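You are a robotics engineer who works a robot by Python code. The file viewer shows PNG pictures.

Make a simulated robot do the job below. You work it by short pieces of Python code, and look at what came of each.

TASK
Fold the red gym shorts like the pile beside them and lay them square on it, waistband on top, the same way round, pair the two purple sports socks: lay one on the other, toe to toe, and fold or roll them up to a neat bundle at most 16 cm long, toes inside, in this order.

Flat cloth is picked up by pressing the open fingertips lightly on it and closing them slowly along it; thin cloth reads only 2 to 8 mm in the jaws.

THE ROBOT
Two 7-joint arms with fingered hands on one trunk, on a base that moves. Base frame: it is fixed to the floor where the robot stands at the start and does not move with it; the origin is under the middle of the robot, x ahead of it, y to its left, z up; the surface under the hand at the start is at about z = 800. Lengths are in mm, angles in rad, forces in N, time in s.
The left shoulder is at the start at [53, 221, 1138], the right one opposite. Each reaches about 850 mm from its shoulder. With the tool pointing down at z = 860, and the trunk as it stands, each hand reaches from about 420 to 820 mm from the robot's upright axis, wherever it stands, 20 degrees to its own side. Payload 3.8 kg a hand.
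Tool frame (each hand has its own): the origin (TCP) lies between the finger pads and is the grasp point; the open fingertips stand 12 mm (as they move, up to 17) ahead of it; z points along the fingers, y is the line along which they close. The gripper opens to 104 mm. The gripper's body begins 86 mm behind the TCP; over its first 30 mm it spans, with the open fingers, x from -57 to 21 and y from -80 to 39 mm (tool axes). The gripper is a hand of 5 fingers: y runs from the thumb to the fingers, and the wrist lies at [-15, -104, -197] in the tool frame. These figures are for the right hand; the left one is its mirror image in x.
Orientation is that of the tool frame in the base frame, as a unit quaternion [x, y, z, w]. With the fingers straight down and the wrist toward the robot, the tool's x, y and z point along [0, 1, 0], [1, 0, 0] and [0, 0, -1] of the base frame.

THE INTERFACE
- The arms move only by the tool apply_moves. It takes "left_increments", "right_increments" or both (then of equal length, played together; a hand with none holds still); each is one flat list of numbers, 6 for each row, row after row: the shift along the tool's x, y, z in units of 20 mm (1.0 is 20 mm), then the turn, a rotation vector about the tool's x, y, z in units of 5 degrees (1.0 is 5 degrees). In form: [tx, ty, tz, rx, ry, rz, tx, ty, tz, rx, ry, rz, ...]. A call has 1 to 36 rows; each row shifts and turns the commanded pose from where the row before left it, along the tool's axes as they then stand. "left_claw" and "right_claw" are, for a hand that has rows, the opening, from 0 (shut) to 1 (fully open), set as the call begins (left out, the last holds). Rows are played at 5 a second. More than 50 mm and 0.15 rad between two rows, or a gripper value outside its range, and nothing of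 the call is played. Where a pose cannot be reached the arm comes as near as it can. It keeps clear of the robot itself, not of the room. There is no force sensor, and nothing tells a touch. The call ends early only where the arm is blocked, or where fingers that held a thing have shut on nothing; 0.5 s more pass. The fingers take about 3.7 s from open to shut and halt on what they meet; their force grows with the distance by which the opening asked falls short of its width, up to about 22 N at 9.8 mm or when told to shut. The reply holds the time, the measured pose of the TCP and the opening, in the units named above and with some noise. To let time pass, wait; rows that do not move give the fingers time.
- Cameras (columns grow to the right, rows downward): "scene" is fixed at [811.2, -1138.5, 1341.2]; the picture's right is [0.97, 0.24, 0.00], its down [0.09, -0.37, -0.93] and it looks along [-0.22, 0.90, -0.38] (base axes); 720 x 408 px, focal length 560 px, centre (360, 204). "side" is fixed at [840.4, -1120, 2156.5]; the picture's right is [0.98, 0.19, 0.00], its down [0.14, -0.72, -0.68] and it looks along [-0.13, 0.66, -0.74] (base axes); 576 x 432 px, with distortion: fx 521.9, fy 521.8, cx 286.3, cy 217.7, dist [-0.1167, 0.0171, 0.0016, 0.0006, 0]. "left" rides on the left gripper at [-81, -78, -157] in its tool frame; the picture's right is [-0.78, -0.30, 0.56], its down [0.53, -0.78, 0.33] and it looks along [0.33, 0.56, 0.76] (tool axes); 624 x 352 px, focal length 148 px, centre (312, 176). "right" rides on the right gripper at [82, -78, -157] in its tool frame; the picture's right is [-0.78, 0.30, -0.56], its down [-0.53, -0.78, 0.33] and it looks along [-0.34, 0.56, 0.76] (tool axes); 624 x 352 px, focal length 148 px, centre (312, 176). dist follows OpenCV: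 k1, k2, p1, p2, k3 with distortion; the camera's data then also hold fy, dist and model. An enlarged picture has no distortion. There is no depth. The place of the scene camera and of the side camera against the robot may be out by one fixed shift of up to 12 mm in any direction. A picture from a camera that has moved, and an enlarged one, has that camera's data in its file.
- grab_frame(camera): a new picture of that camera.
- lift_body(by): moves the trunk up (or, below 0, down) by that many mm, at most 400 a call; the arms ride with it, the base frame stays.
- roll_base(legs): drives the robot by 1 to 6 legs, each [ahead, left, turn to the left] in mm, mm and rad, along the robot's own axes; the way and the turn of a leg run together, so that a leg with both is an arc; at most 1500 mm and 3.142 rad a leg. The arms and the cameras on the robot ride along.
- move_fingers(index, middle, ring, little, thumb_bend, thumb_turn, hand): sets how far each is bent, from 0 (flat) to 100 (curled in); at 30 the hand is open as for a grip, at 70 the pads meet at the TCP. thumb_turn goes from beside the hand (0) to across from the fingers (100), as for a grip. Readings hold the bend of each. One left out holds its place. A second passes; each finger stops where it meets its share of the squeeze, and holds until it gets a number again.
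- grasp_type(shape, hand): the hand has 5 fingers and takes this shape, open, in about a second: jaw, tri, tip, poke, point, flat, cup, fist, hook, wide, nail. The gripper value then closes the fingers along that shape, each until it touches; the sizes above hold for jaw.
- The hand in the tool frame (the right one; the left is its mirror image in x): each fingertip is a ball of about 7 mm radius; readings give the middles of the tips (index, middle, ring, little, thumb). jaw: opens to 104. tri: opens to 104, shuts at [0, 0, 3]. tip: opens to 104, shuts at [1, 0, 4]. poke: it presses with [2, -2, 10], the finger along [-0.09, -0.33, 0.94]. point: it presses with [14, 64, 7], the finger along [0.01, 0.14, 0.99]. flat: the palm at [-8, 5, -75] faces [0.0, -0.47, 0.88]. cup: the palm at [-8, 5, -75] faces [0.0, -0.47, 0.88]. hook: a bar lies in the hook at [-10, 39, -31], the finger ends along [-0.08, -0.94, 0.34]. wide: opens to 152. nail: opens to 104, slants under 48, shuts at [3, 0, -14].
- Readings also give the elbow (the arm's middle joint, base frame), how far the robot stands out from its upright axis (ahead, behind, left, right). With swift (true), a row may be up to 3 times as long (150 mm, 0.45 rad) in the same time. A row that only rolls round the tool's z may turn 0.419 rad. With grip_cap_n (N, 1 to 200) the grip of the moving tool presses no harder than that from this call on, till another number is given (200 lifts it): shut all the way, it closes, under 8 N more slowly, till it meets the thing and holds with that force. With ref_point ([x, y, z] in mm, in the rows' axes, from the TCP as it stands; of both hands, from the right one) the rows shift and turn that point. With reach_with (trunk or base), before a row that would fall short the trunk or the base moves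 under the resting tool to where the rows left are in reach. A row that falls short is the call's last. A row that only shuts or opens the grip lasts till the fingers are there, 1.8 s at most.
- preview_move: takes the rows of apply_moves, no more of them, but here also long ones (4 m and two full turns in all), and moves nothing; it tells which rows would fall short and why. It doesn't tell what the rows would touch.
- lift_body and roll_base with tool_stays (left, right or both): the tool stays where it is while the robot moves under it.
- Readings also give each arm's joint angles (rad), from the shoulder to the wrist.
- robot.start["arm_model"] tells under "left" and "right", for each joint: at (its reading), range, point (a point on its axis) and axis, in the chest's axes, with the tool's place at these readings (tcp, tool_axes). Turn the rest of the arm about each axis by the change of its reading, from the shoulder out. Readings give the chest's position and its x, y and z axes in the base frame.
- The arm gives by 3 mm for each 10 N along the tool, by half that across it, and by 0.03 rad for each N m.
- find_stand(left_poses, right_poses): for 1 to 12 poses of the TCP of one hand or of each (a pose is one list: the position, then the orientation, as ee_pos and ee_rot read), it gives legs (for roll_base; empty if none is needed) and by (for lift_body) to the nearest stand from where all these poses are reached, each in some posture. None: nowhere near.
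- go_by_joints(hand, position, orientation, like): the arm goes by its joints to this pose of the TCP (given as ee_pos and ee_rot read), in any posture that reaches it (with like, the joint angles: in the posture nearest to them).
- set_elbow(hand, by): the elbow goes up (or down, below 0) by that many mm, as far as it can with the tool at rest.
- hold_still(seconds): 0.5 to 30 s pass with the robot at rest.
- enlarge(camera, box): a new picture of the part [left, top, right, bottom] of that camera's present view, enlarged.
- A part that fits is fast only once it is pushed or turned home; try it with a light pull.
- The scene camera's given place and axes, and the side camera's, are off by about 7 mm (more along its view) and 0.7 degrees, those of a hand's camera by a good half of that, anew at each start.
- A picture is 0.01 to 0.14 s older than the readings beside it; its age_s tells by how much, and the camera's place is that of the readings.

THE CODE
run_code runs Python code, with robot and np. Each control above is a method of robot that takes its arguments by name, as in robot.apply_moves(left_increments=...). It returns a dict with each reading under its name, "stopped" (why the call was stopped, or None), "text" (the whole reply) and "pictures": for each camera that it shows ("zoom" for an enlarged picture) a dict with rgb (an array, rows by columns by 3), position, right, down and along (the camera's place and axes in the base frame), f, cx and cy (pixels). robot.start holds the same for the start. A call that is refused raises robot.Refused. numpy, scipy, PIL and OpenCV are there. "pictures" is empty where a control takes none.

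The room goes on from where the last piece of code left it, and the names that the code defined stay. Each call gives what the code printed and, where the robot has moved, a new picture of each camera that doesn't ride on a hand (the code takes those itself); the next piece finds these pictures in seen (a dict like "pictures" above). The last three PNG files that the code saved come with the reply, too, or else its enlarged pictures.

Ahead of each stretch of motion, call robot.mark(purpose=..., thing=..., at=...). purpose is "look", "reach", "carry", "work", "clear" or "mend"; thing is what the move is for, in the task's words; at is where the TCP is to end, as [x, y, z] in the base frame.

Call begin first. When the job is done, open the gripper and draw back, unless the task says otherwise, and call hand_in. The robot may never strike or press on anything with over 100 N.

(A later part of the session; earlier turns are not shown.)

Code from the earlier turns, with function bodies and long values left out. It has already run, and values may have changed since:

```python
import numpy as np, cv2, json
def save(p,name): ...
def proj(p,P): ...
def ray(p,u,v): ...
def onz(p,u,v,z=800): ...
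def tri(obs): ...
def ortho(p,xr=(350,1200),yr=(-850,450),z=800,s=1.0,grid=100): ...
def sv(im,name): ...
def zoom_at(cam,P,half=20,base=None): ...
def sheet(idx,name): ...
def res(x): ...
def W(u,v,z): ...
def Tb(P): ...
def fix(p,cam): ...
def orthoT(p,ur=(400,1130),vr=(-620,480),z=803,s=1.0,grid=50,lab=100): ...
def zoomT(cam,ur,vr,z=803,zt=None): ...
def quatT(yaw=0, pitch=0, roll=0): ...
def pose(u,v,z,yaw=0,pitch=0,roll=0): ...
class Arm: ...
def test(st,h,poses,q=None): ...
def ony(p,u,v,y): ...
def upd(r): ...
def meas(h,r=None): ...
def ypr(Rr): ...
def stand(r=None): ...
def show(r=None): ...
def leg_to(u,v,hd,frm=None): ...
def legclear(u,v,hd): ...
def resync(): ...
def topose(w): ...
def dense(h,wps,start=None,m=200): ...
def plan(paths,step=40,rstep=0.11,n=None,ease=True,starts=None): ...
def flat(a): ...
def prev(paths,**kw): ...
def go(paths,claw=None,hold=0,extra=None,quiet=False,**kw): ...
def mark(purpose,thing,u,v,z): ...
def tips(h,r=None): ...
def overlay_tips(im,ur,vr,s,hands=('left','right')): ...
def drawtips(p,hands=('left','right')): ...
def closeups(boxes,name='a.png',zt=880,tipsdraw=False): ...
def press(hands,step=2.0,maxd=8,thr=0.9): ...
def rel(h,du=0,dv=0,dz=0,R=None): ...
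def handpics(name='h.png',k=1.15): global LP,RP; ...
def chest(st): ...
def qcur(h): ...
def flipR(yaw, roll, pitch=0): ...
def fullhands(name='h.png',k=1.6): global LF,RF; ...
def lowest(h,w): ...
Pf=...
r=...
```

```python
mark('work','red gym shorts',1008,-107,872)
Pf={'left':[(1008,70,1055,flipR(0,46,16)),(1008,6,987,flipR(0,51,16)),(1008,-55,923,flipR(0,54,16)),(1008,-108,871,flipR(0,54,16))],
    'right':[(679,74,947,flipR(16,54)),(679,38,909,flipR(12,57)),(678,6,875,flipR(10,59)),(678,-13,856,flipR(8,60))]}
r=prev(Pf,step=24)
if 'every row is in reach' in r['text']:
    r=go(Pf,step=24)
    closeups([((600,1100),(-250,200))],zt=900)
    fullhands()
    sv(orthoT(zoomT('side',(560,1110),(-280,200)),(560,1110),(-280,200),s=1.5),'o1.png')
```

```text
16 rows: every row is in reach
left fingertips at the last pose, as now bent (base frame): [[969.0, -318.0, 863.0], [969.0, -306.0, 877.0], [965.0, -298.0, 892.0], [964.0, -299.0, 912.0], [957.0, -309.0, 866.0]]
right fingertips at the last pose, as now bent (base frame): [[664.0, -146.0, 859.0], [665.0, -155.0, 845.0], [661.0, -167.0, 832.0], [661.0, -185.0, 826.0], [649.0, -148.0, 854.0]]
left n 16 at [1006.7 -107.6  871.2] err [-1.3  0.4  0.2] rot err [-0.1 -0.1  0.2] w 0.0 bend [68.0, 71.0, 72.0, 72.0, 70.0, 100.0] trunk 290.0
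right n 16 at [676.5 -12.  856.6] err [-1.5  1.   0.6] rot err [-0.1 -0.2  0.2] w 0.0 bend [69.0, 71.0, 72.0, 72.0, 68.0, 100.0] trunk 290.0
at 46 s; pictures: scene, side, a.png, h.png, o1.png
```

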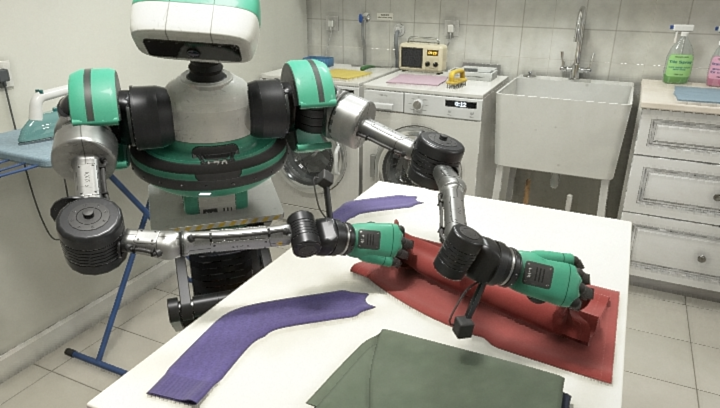

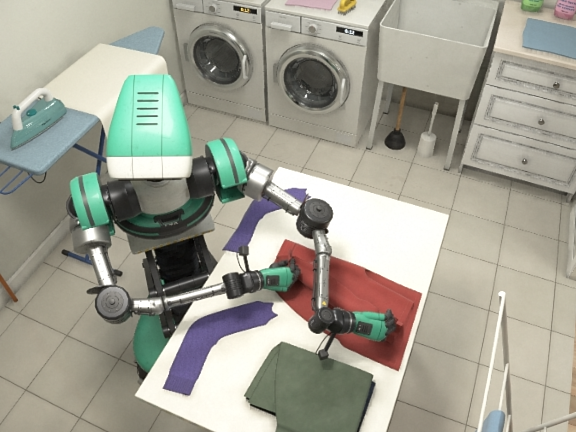

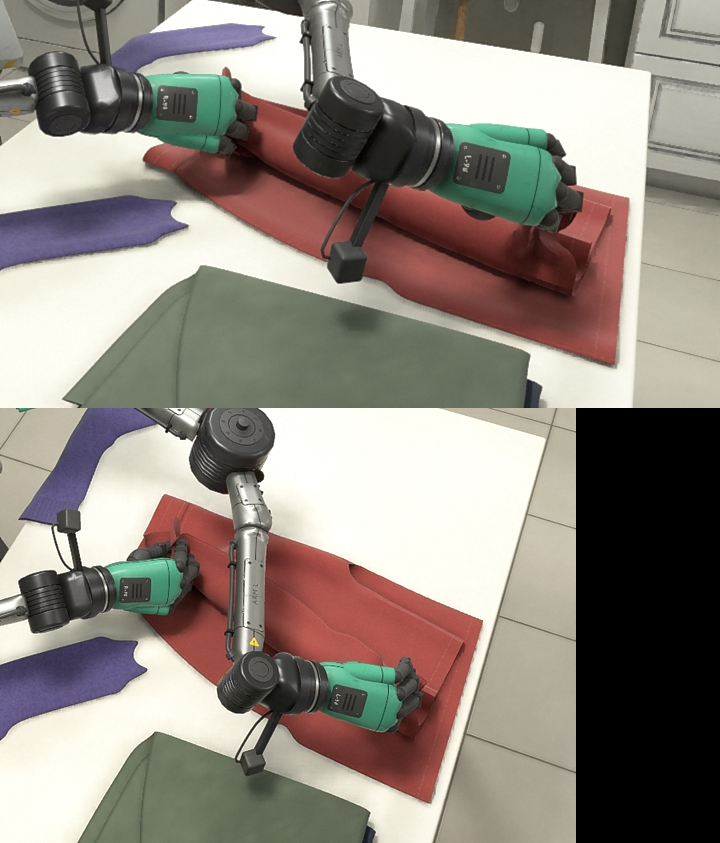

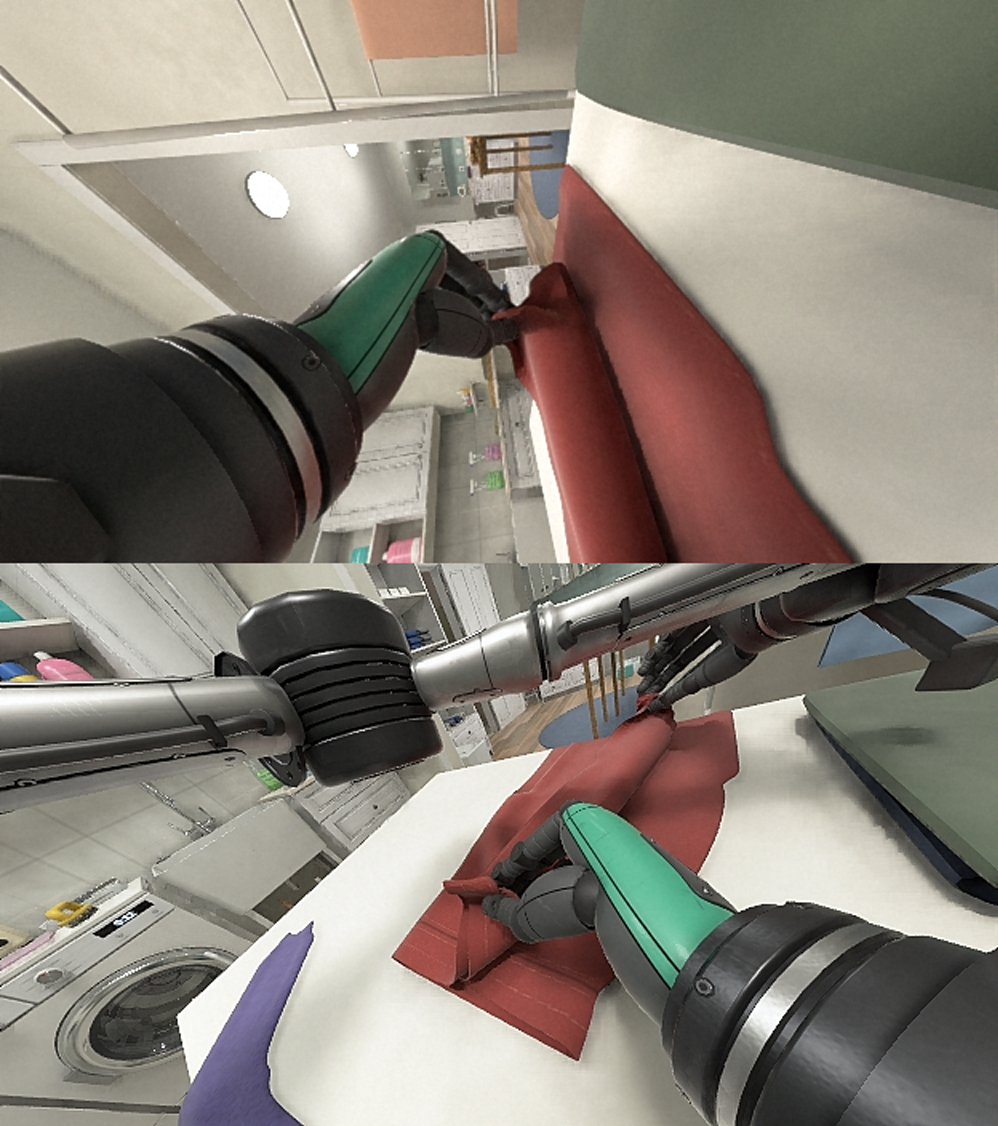

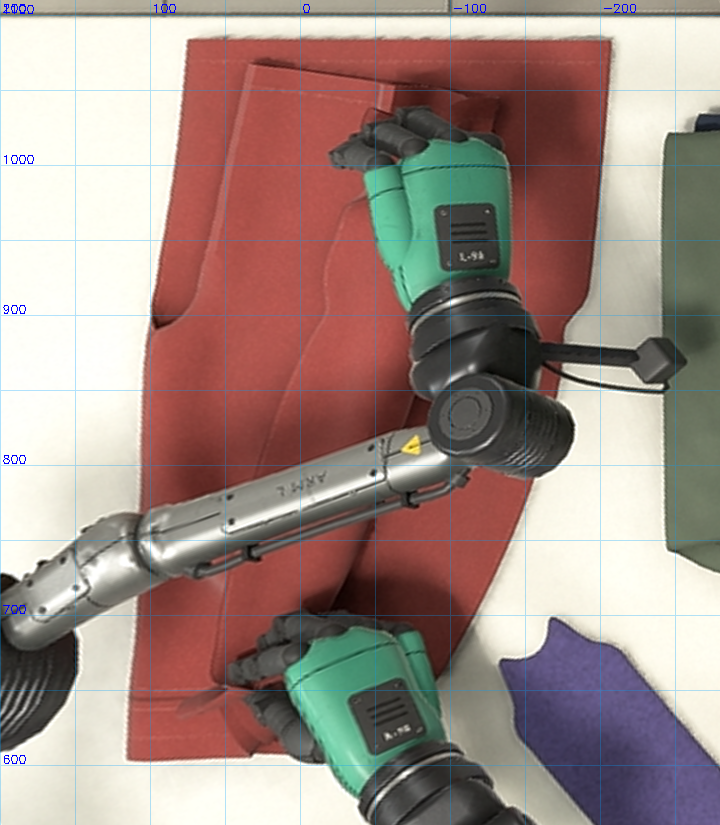

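```python
mark('clear','red gym shorts',1020,-190,940)
r=go({'left':[rel('left',14,-8,0)],'right':[rel('right',-14,-6,3)]},n=8,ease=False,hold=2,claw={'left':0.62,'right':0.62})
closeups([((600,1100),(-250,200))],zt=900,name='b.png')
r=go({'left':[(1020,-160,905,flipR(0,48,14)),(1000,-195,975,flipR(-5,25,10))],'right':[(662,-65,890,flipR(8,54)),(645,-100,960,flipR(5,28))]},step=30)
closeups([((600,1100),(-250,200))],zt=900)
fullhands()
```

```text
left n 10 at [1021.1 -114.9  870.6] err [-0.9  1.1 -0.4] rot err [-0.2 -0.   0.2] w 62.1 bend [45.0, 45.0, 45.0, 45.0, 48.0, 99.0] trunk 290.0
right n 10 at [662.8 -17.9 859.1] err [-1.2  1.1  0.1] rot err [-0.1 -0.2  0.2] w 63.7 bend [45.0, 45.0, 45.0, 46.0, 46.0, 100.0] trunk 290.0
left n 9 at [ 999.3 -195.3  975.1] err [-0.7 -0.3  0.1] rot err [-0.2  0.1  0.2] w 62.1 bend [45.0, 45.0, 45.0, 45.0, 48.0, 99.0] trunk 290.0
right n 9 at [643.6 -98.8 960.5] err [-1.4  1.2  0.5] rot err [0.1 0.  0.1] w 63.8 bend [45.0, 45.0, 45.0, 46.0, 46.0, 100.0] trunk 290.0
at 51 s; pictures: scene, side, b.png, a.png, h.png
```

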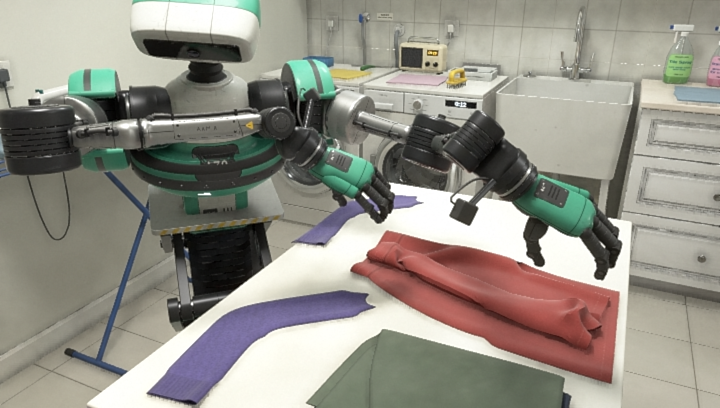

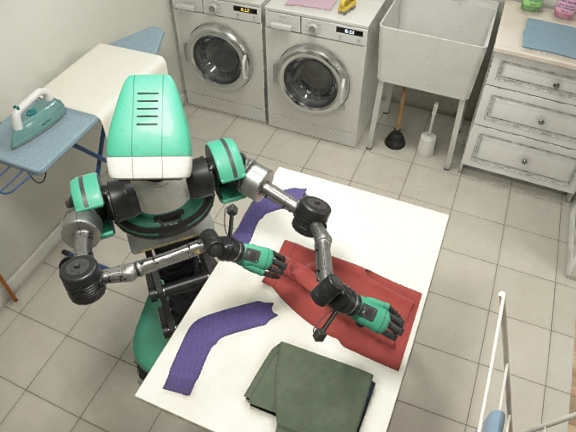

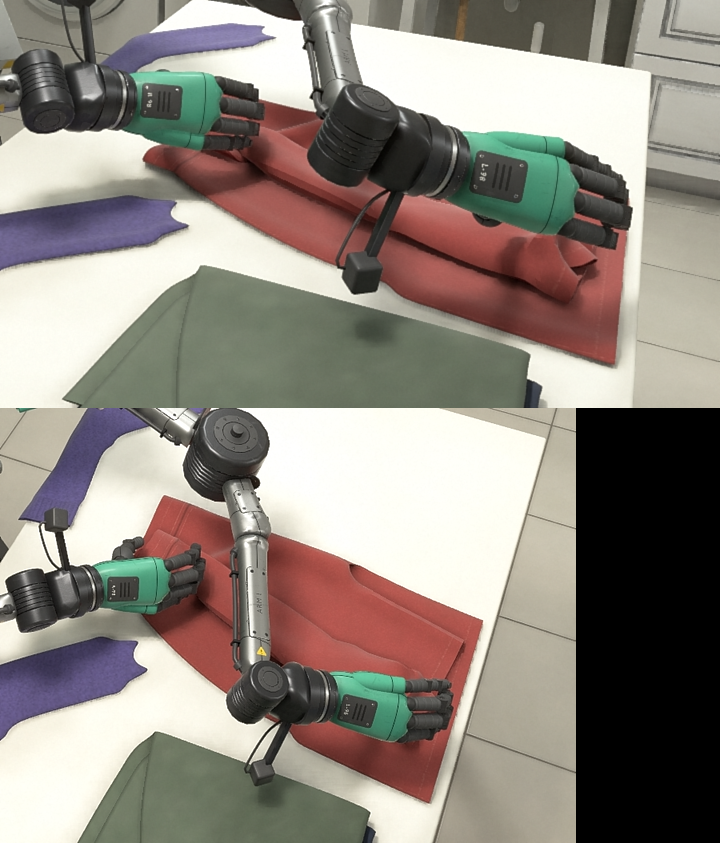

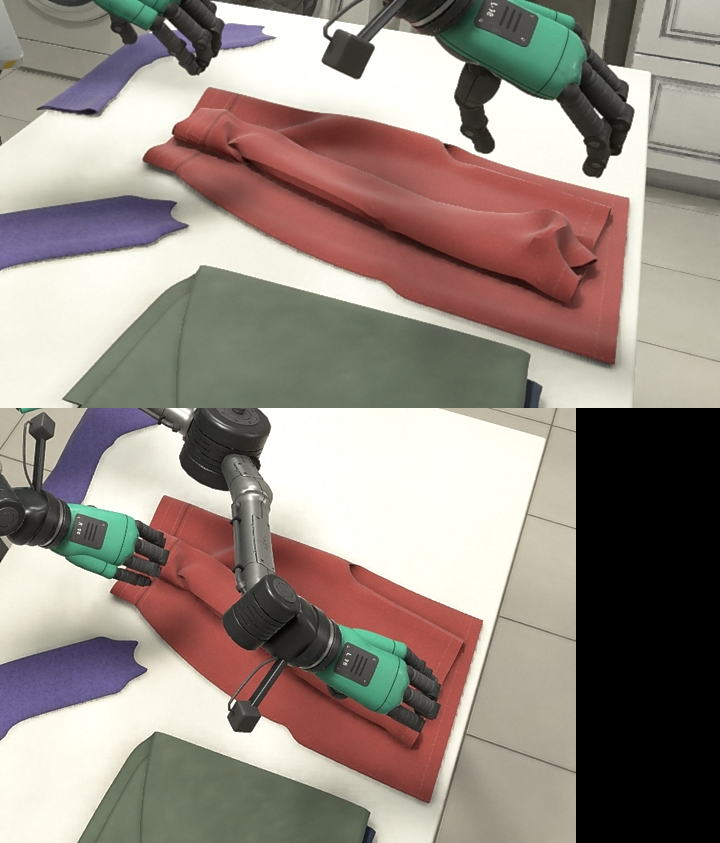

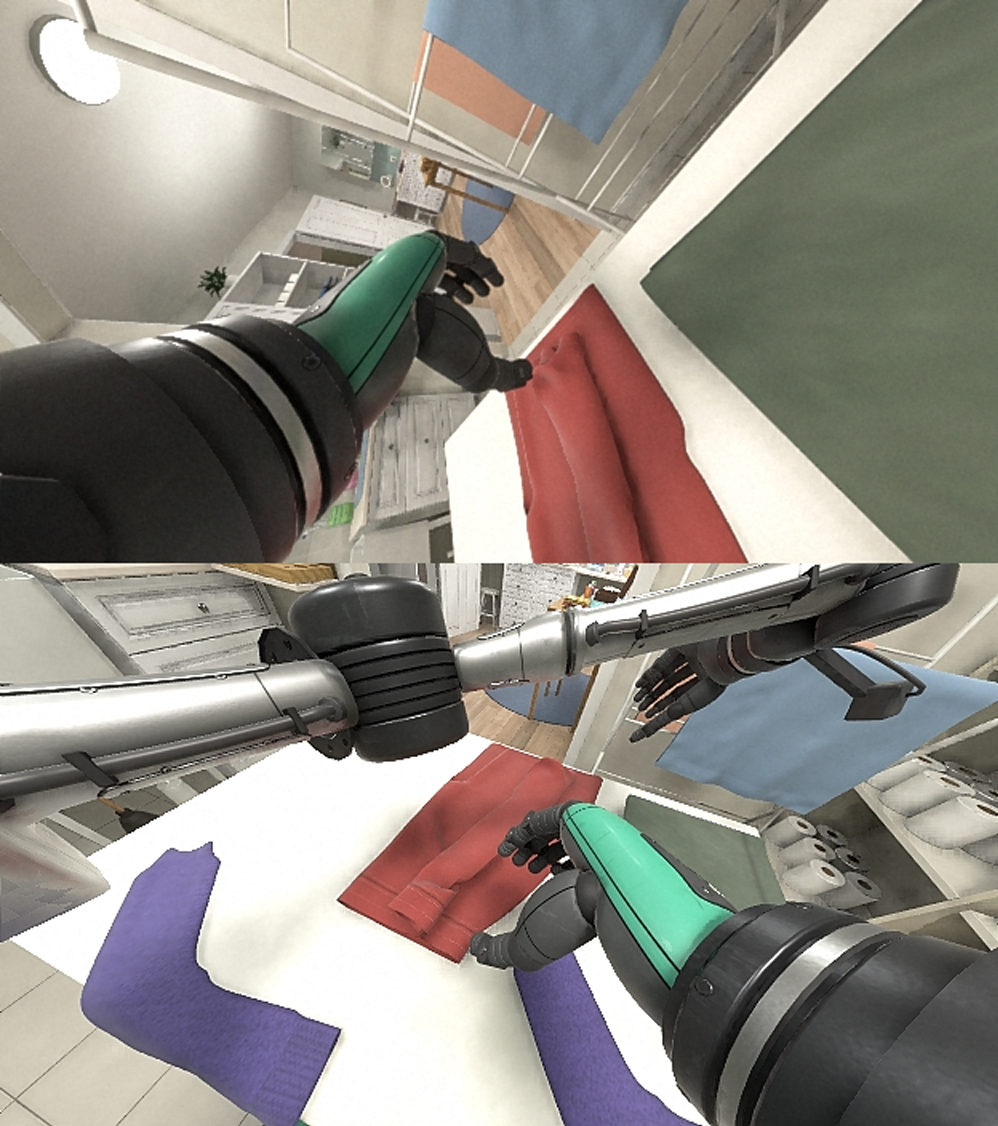

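```python
ur,vr=(580,1110),(-230,140)
pl=zoomT('left',(800,1100),(-200,100),800,850); pr=zoomT('right',(590,900),(-130,130),800,850); ps=zoomT('scene',ur,vr,800,850)
sv(np.hstack([orthoT(pl,ur,vr,z=820,s=1.3),orthoT(pr,ur,vr,z=820,s=1.3),orthoT(ps,ur,vr,z=820,s=1.3)]),'o1.png')
sv(cv2.resize(np.vstack([pl['rgb'],pr['rgb']]),None,fx=1.8,fy=1.8,interpolation=cv2.INTER_CUBIC),'h.png')
closeups([((600,780),(-90,110)),((900,1090),(-200,60))],zt=850)
```

```text
at 51 s; pictures: o1.png, h.png, a.png
```

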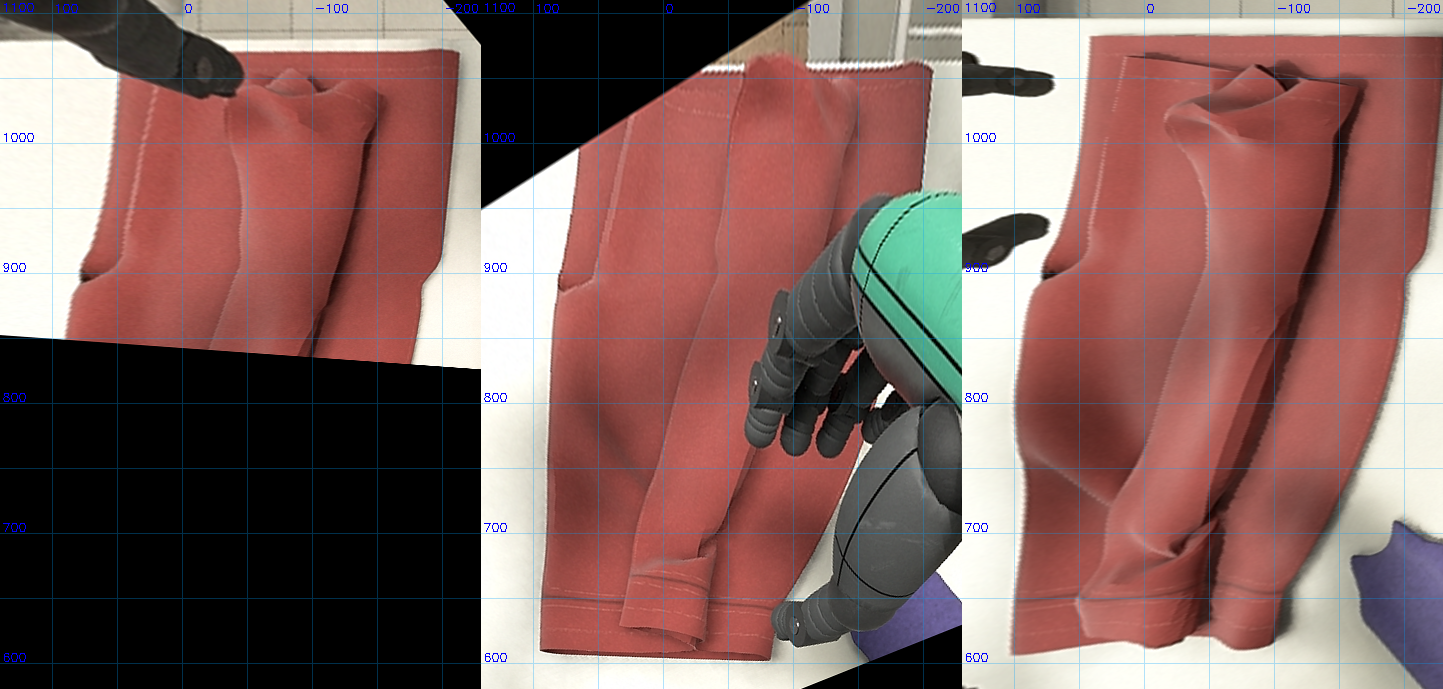

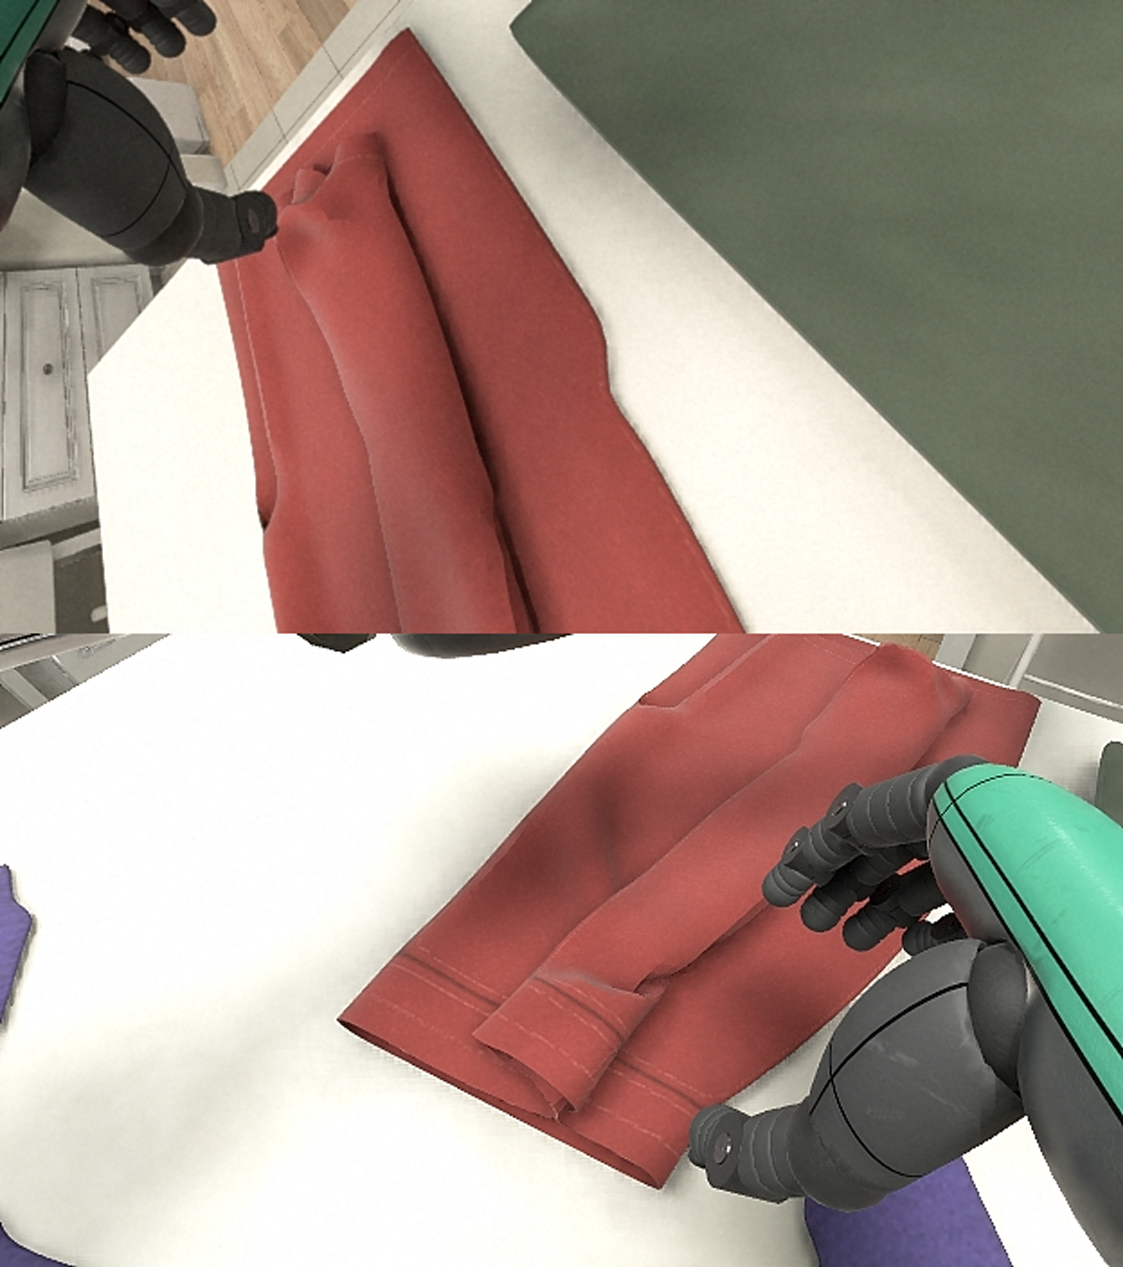

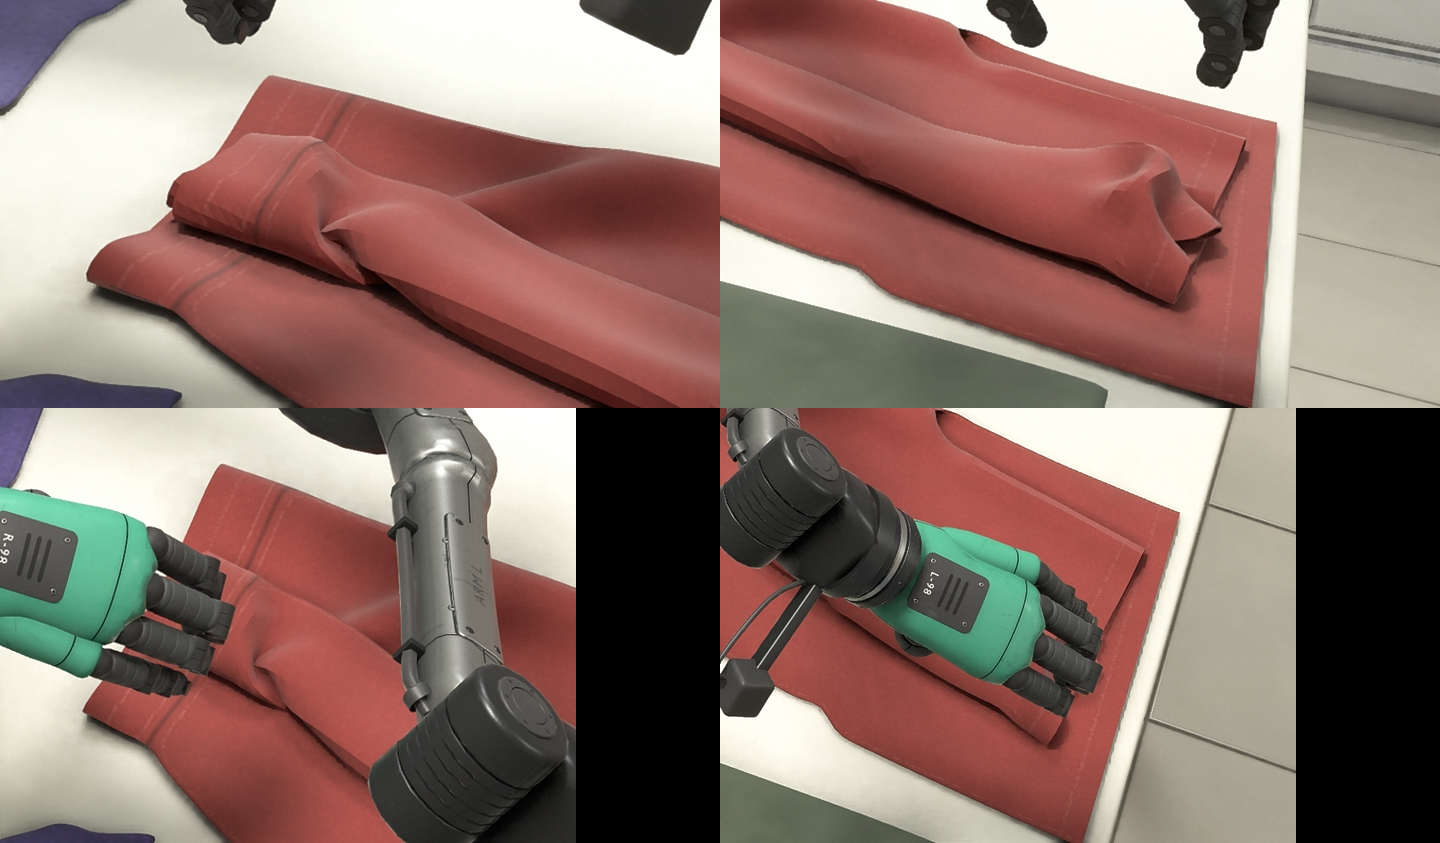

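```python
def tipcheck(hands=('left','right'),name='a.png',half=75):
    rows=[]
    for cam in('scene','side'):
        row=[]
        for h in hands:
            c=Tb(meas(h)[0]); p=zoomT(cam,(c[0]-half,c[0]+half),(c[1]-30,c[1]+30),c[2]-25,c[2]+30); im=drawtips(p,(h,))
            row.append(cv2.copyMakeBorder(im,0,0,0,720-im.shape[1],0))
        rows.append(np.hstack(row))
    sv(np.vstack(rows),name)
tipcheck()
Pa={'left':[(965,-70,920,flipR(-5,5)),(950,0,850,flipR(-8,-10))],'right':[(675,0,915,flipR(10,15)),(692,62,848,flipR(12,4))]}
Pb={'left':Pa['left']+[(950,0,826,flipR(-8,-10)),(950,-200,826,flipR(-10,0))],'right':Pa['right']+[(692,62,822,flipR(12,4)),(692,-100,822,flipR(0,0))]}
prev(Pb)
s=stand(); st=(s[0],s[1],s[2],0)
test(st,'right',Pb['right'],qcur('right')); test(st,'left',Pb['left'],qcur('left'));
```

```text
15 rows: right hand would fall short: row 7, 8 (row 7: joint 2 at its end (1 is at the shoulder); short by 9.0 mm and 0.017 rad; another posture of the arm reaches the last pose; with reach_with the robot looks for a place from which the rows are in reach)
left fingertips at the last pose, as now bent (base frame): [[921.0, -413.0, 821.0], [927.0, -397.0, 821.0], [934.0, -381.0, 825.0], [942.0, -368.0, 837.0], [849.0, -377.0, 823.0]]
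right fingertips at the last pose, as now bent (base frame): [[695.0, -244.0, 819.0], [692.0, -260.0, 819.0], [689.0, -276.0, 823.0], [687.0, -291.0, 835.0], [615.0, -232.0, 819.0]]
right [675, 0, 915] err 0 0.00 q [ 2.01 -0.2  -1.66  1.63  1.29 -0.83  1.15] marg 0.20 j2 sw 469 elb [ 379. -344. 1139.] wr [ 575.  -83. 1097.]
right [692, 62, 848] err 75 0.12 q [ 1.59 -0.37 -1.58  1.38  0.89 -1.16  0.99] marg 0.03 j2 sw 517 elb [ 399. -298. 1030.] wr [ 610.  -45. 1032.]
right [692, 62, 822] err 74 0.11 q [ 1.43 -0.37 -1.57  1.36  0.76 -1.19  0.93] marg 0.03 j2 sw 520 elb [ 391. -290.  990.] wr [608. -42. 998.]
right [692, -100, 822] err 0 0.00 q [ 1.49 -0.13 -1.52  1.59  0.75 -1.27  0.97] marg 0.27 j2 sw 478 elb [ 365. -357.  999.] wr [ 588. -115. 1019.]
left [965, -70, 920] err 0 0.00 q [ 1.2   1.22 -0.74  1.68  0.82 -1.57  0.94] marg 0.44 j6 sw 458 elb [ 704.  212. 1033.] wr [ 862.  -63. 1119.]
left [950, 0, 850] err 0 0.00 q [ 0.81  1.75 -0.81  1.87  1.12 -0.8   1.15] marg 0.64 j4 sw 416 elb [ 642.  307. 1118.] wr [ 849.   63. 1039.]
left [950, 0, 826] err 0 0.00 q [ 0.78  1.72 -0.84  1.86  1.06 -0.76  1.19] marg 0.66 j4 sw 420 elb [ 646.  305. 1110.] wr [ 849.   63. 1015.]
left [950, -200, 826] err 0 0.00 q [ 1.12  0.86 -0.77  1.49  0.58 -1.42  1.01] marg 0.58 j6 sw 497 elb [707. 125. 970.] wr [ 850. -167. 1023.]
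at 51 s; pictures: scene, side, a.png
```

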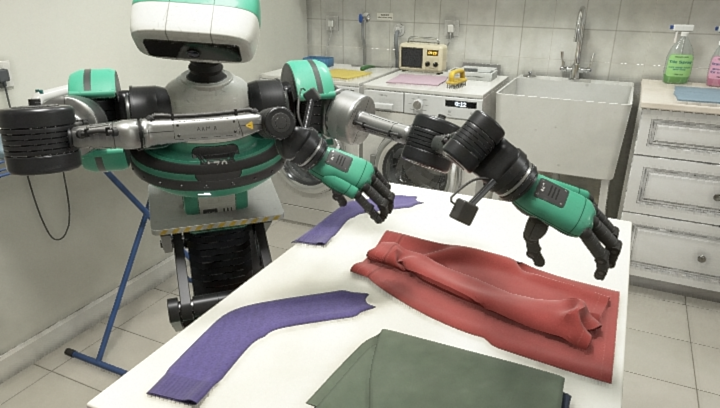

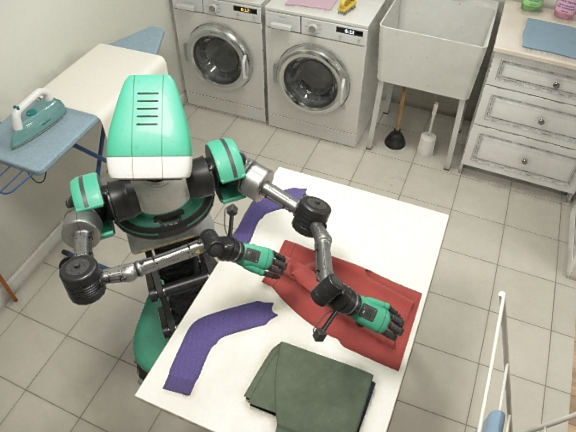

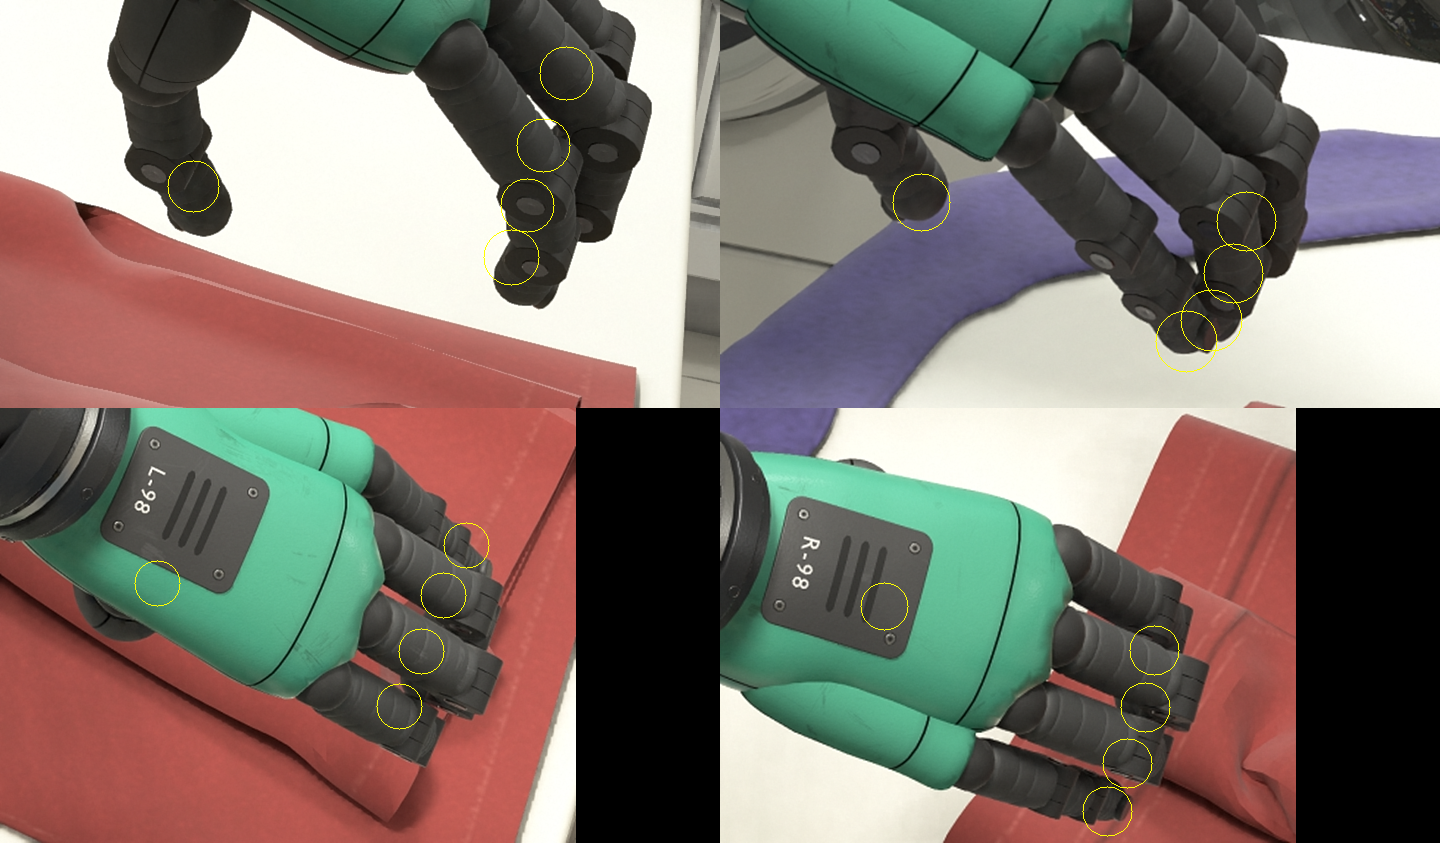

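```python
mark('mend','red gym shorts',950,-215,835)
Pa={'left':[(968,-70,925,flipR(-5,8)),(950,2,860,flipR(-8,-5)),(950,0,829,flipR(-8,-5))],'right':[(610,-170,975,flipR(-5,18)),(580,-240,985,flipR(-12,8)),(575,-260,985,flipR(-15,5))]}
r=go(Pa,claw={'left':1.0},step=35)
r=go({'left':[(950,-70,829,flipR(-9,-5)),(950,-150,830,flipR(-10,-4))]},step=18)
closeups([((600,1100),(-250,140))],zt=880)
fullhands()
```

```text
left n 10 at [948.7   1.2 828.4] err [-1.3  1.2 -0.6] rot err [ 0.1 -0.   0. ] w 103.9 bend [30.0, 30.0, 30.0, 33.0, 30.0, 97.0] trunk 290.0
right n 10 at [ 573.3 -258.6  985.9] err [-1.7  1.4  0.9] rot err [-0.2 -0.  -0. ] w 63.8 bend [45.0, 45.0, 45.0, 46.0, 46.0, 100.0] trunk 290.0
left n 11 at [ 948.6 -149.4  829.4] err [-1.4  0.6 -0.6] rot err [ 0.3 -0.1 -0. ] w 103.9 bend [30.0, 30.0, 30.0, 33.0, 29.0, 97.0] trunk 290.0
at 56 s; pictures: scene, side, a.png, h.png
```

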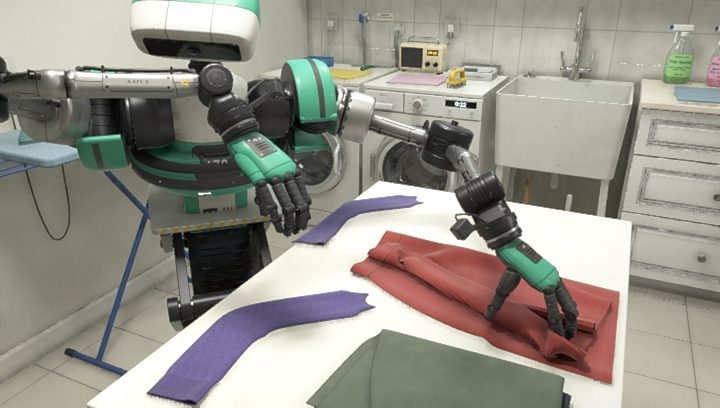

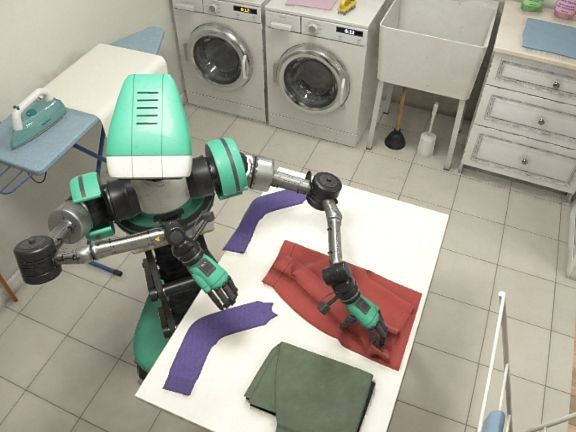

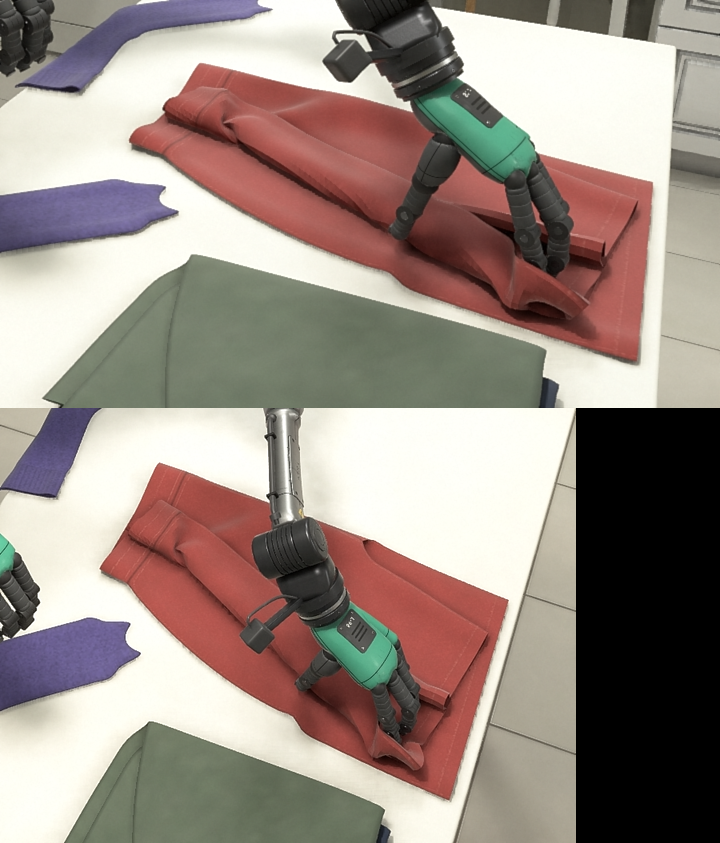

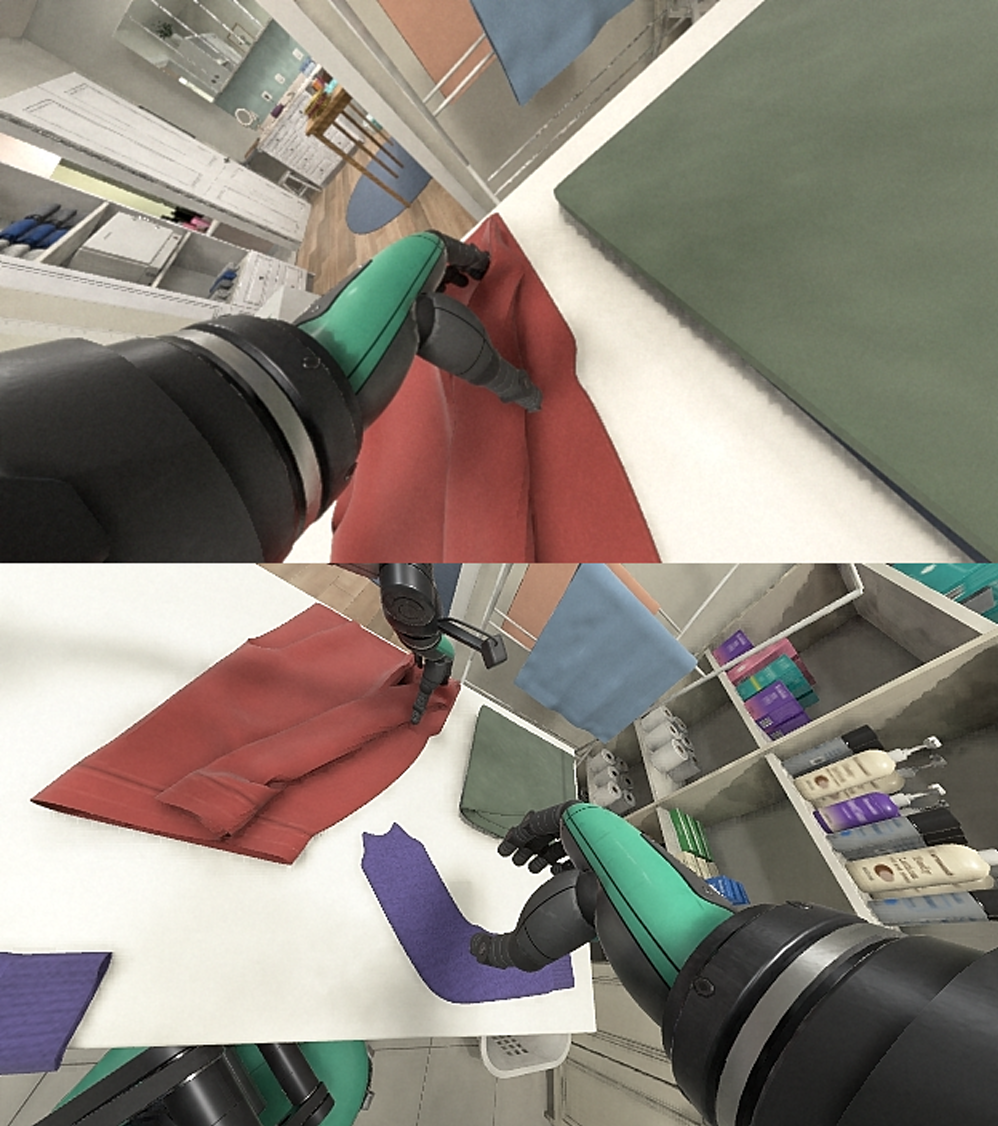

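```python
r=upd(robot.move_fingers(hand='left',thumb_turn=20,thumb_bend=25)); print(r['left_fingertips'],r['left_bend'])
def tipw(u,v,z,R,off=(2,58,3.5)):
    return tuple(Tb(W(u,v,z)-R.apply(off)))+(R,)
print(Tb(tips('left')).round())
Pz={'left':[tipw(1003,-190,826,flipR(-2,-4)),tipw(965,-190,826,flipR(5,-3)),tipw(900,-168,826,flipR(8,-3))]}
r=prev(Pz,step=16)
if 'every row is in reach' in r['text'] and tips('left')[4][2]>845:
    r=go(Pz,step=16)
    closeups([((600,1100),(-250,140))],zt=880)
    fullhands()
```

```text
[[-6.4, 58.7, 2.8], [10.3, 59.4, 3.3], [27.9, 58.8, -0.8], [43.1, 55.2, -17.7], [-39.1, -64.5, -5.3]] [30.0, 30.0, 30.0, 32.0, 23.0, 75.0]
[[1005. -166.  828.]
 [1009. -150.  826.]
 [1011. -132.  829.]
 [1010. -116.  845.]
 [ 878. -176.  836.]]
12 rows: every row is in reach
left fingertips at the last pose, as now bent (base frame): [[845.0, -359.0, 826.0], [846.0, -342.0, 824.0], [847.0, -325.0, 827.0], [844.0, -309.0, 844.0], [719.0, -383.0, 837.0]]
at 57 s; pictures: scene, side
```

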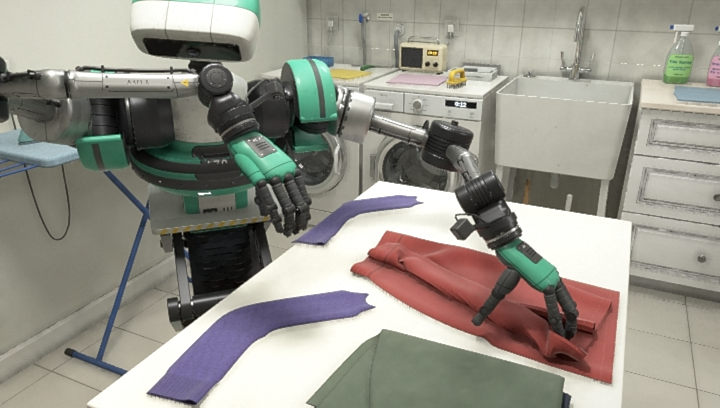

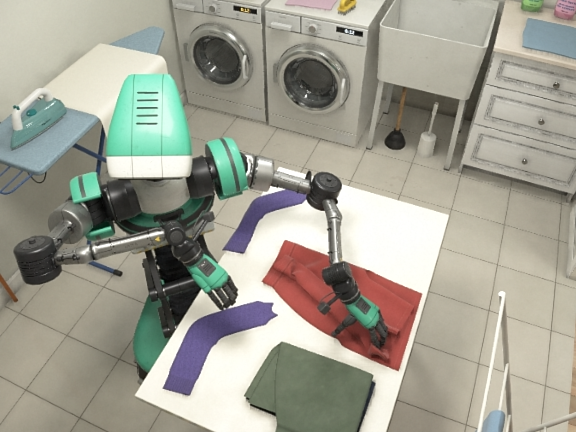

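```python
r=robot.grab_frame(camera='left'); print([k for k in r if k!='text'])
if 'left_fingertips' not in r: r=robot.hold_still(seconds=0.5)
upd(r); print(r['left_fingertips'],r['left_bend']); print(Tb(tips('left')).round())
```

```text
['stopped', 'taken', 'pictures']
[[-6.4, 58.7, 2.8], [10.3, 59.4, 3.3], [27.9, 58.8, -0.8], [43.1, 55.2, -17.7], [-56.1, -63.6, -13.3]] [30.0, 30.0, 30.0, 32.0, 28.0, 62.0]
[[1005. -166.  828.]
 [1009. -150.  826.]
 [1011. -132.  829.]
 [1010. -116.  845.]
 [ 876. -193.  845.]]
at 58 s; pictures: scene, side
```

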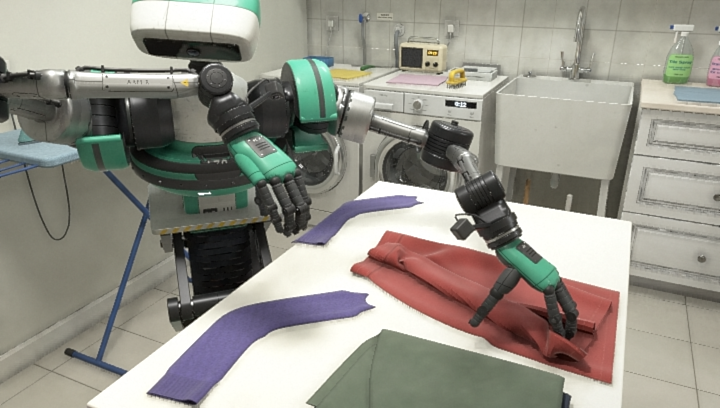

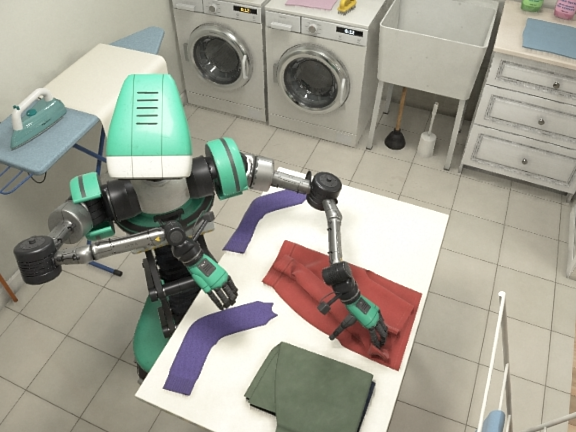

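```python
r=go(Pz,step=14); print(r['left_fingertips'],r['left_bend'])
closeups([((600,1100),(-250,140))],zt=880)
fullhands()
```

```text
left n 13 at [ 841.2 -177.5  829.4] err [-1.7  0.4 -0.6] rot err [-0.1 -0.2 -0.2] w 136.8 bend [30.0, 30.0, 30.0, 30.0, 29.0, 20.0] trunk 290.0
[[-6.4, 58.7, 2.8], [10.3, 59.4, 3.3], [27.9, 58.8, -0.8], [44.0, 56.1, -18.6], [-99.2, -45.3, -55.7]] [30.0, 30.0, 30.0, 30.0, 29.0, 20.0]
at 61 s; pictures: scene, side, a.png, h.png
```

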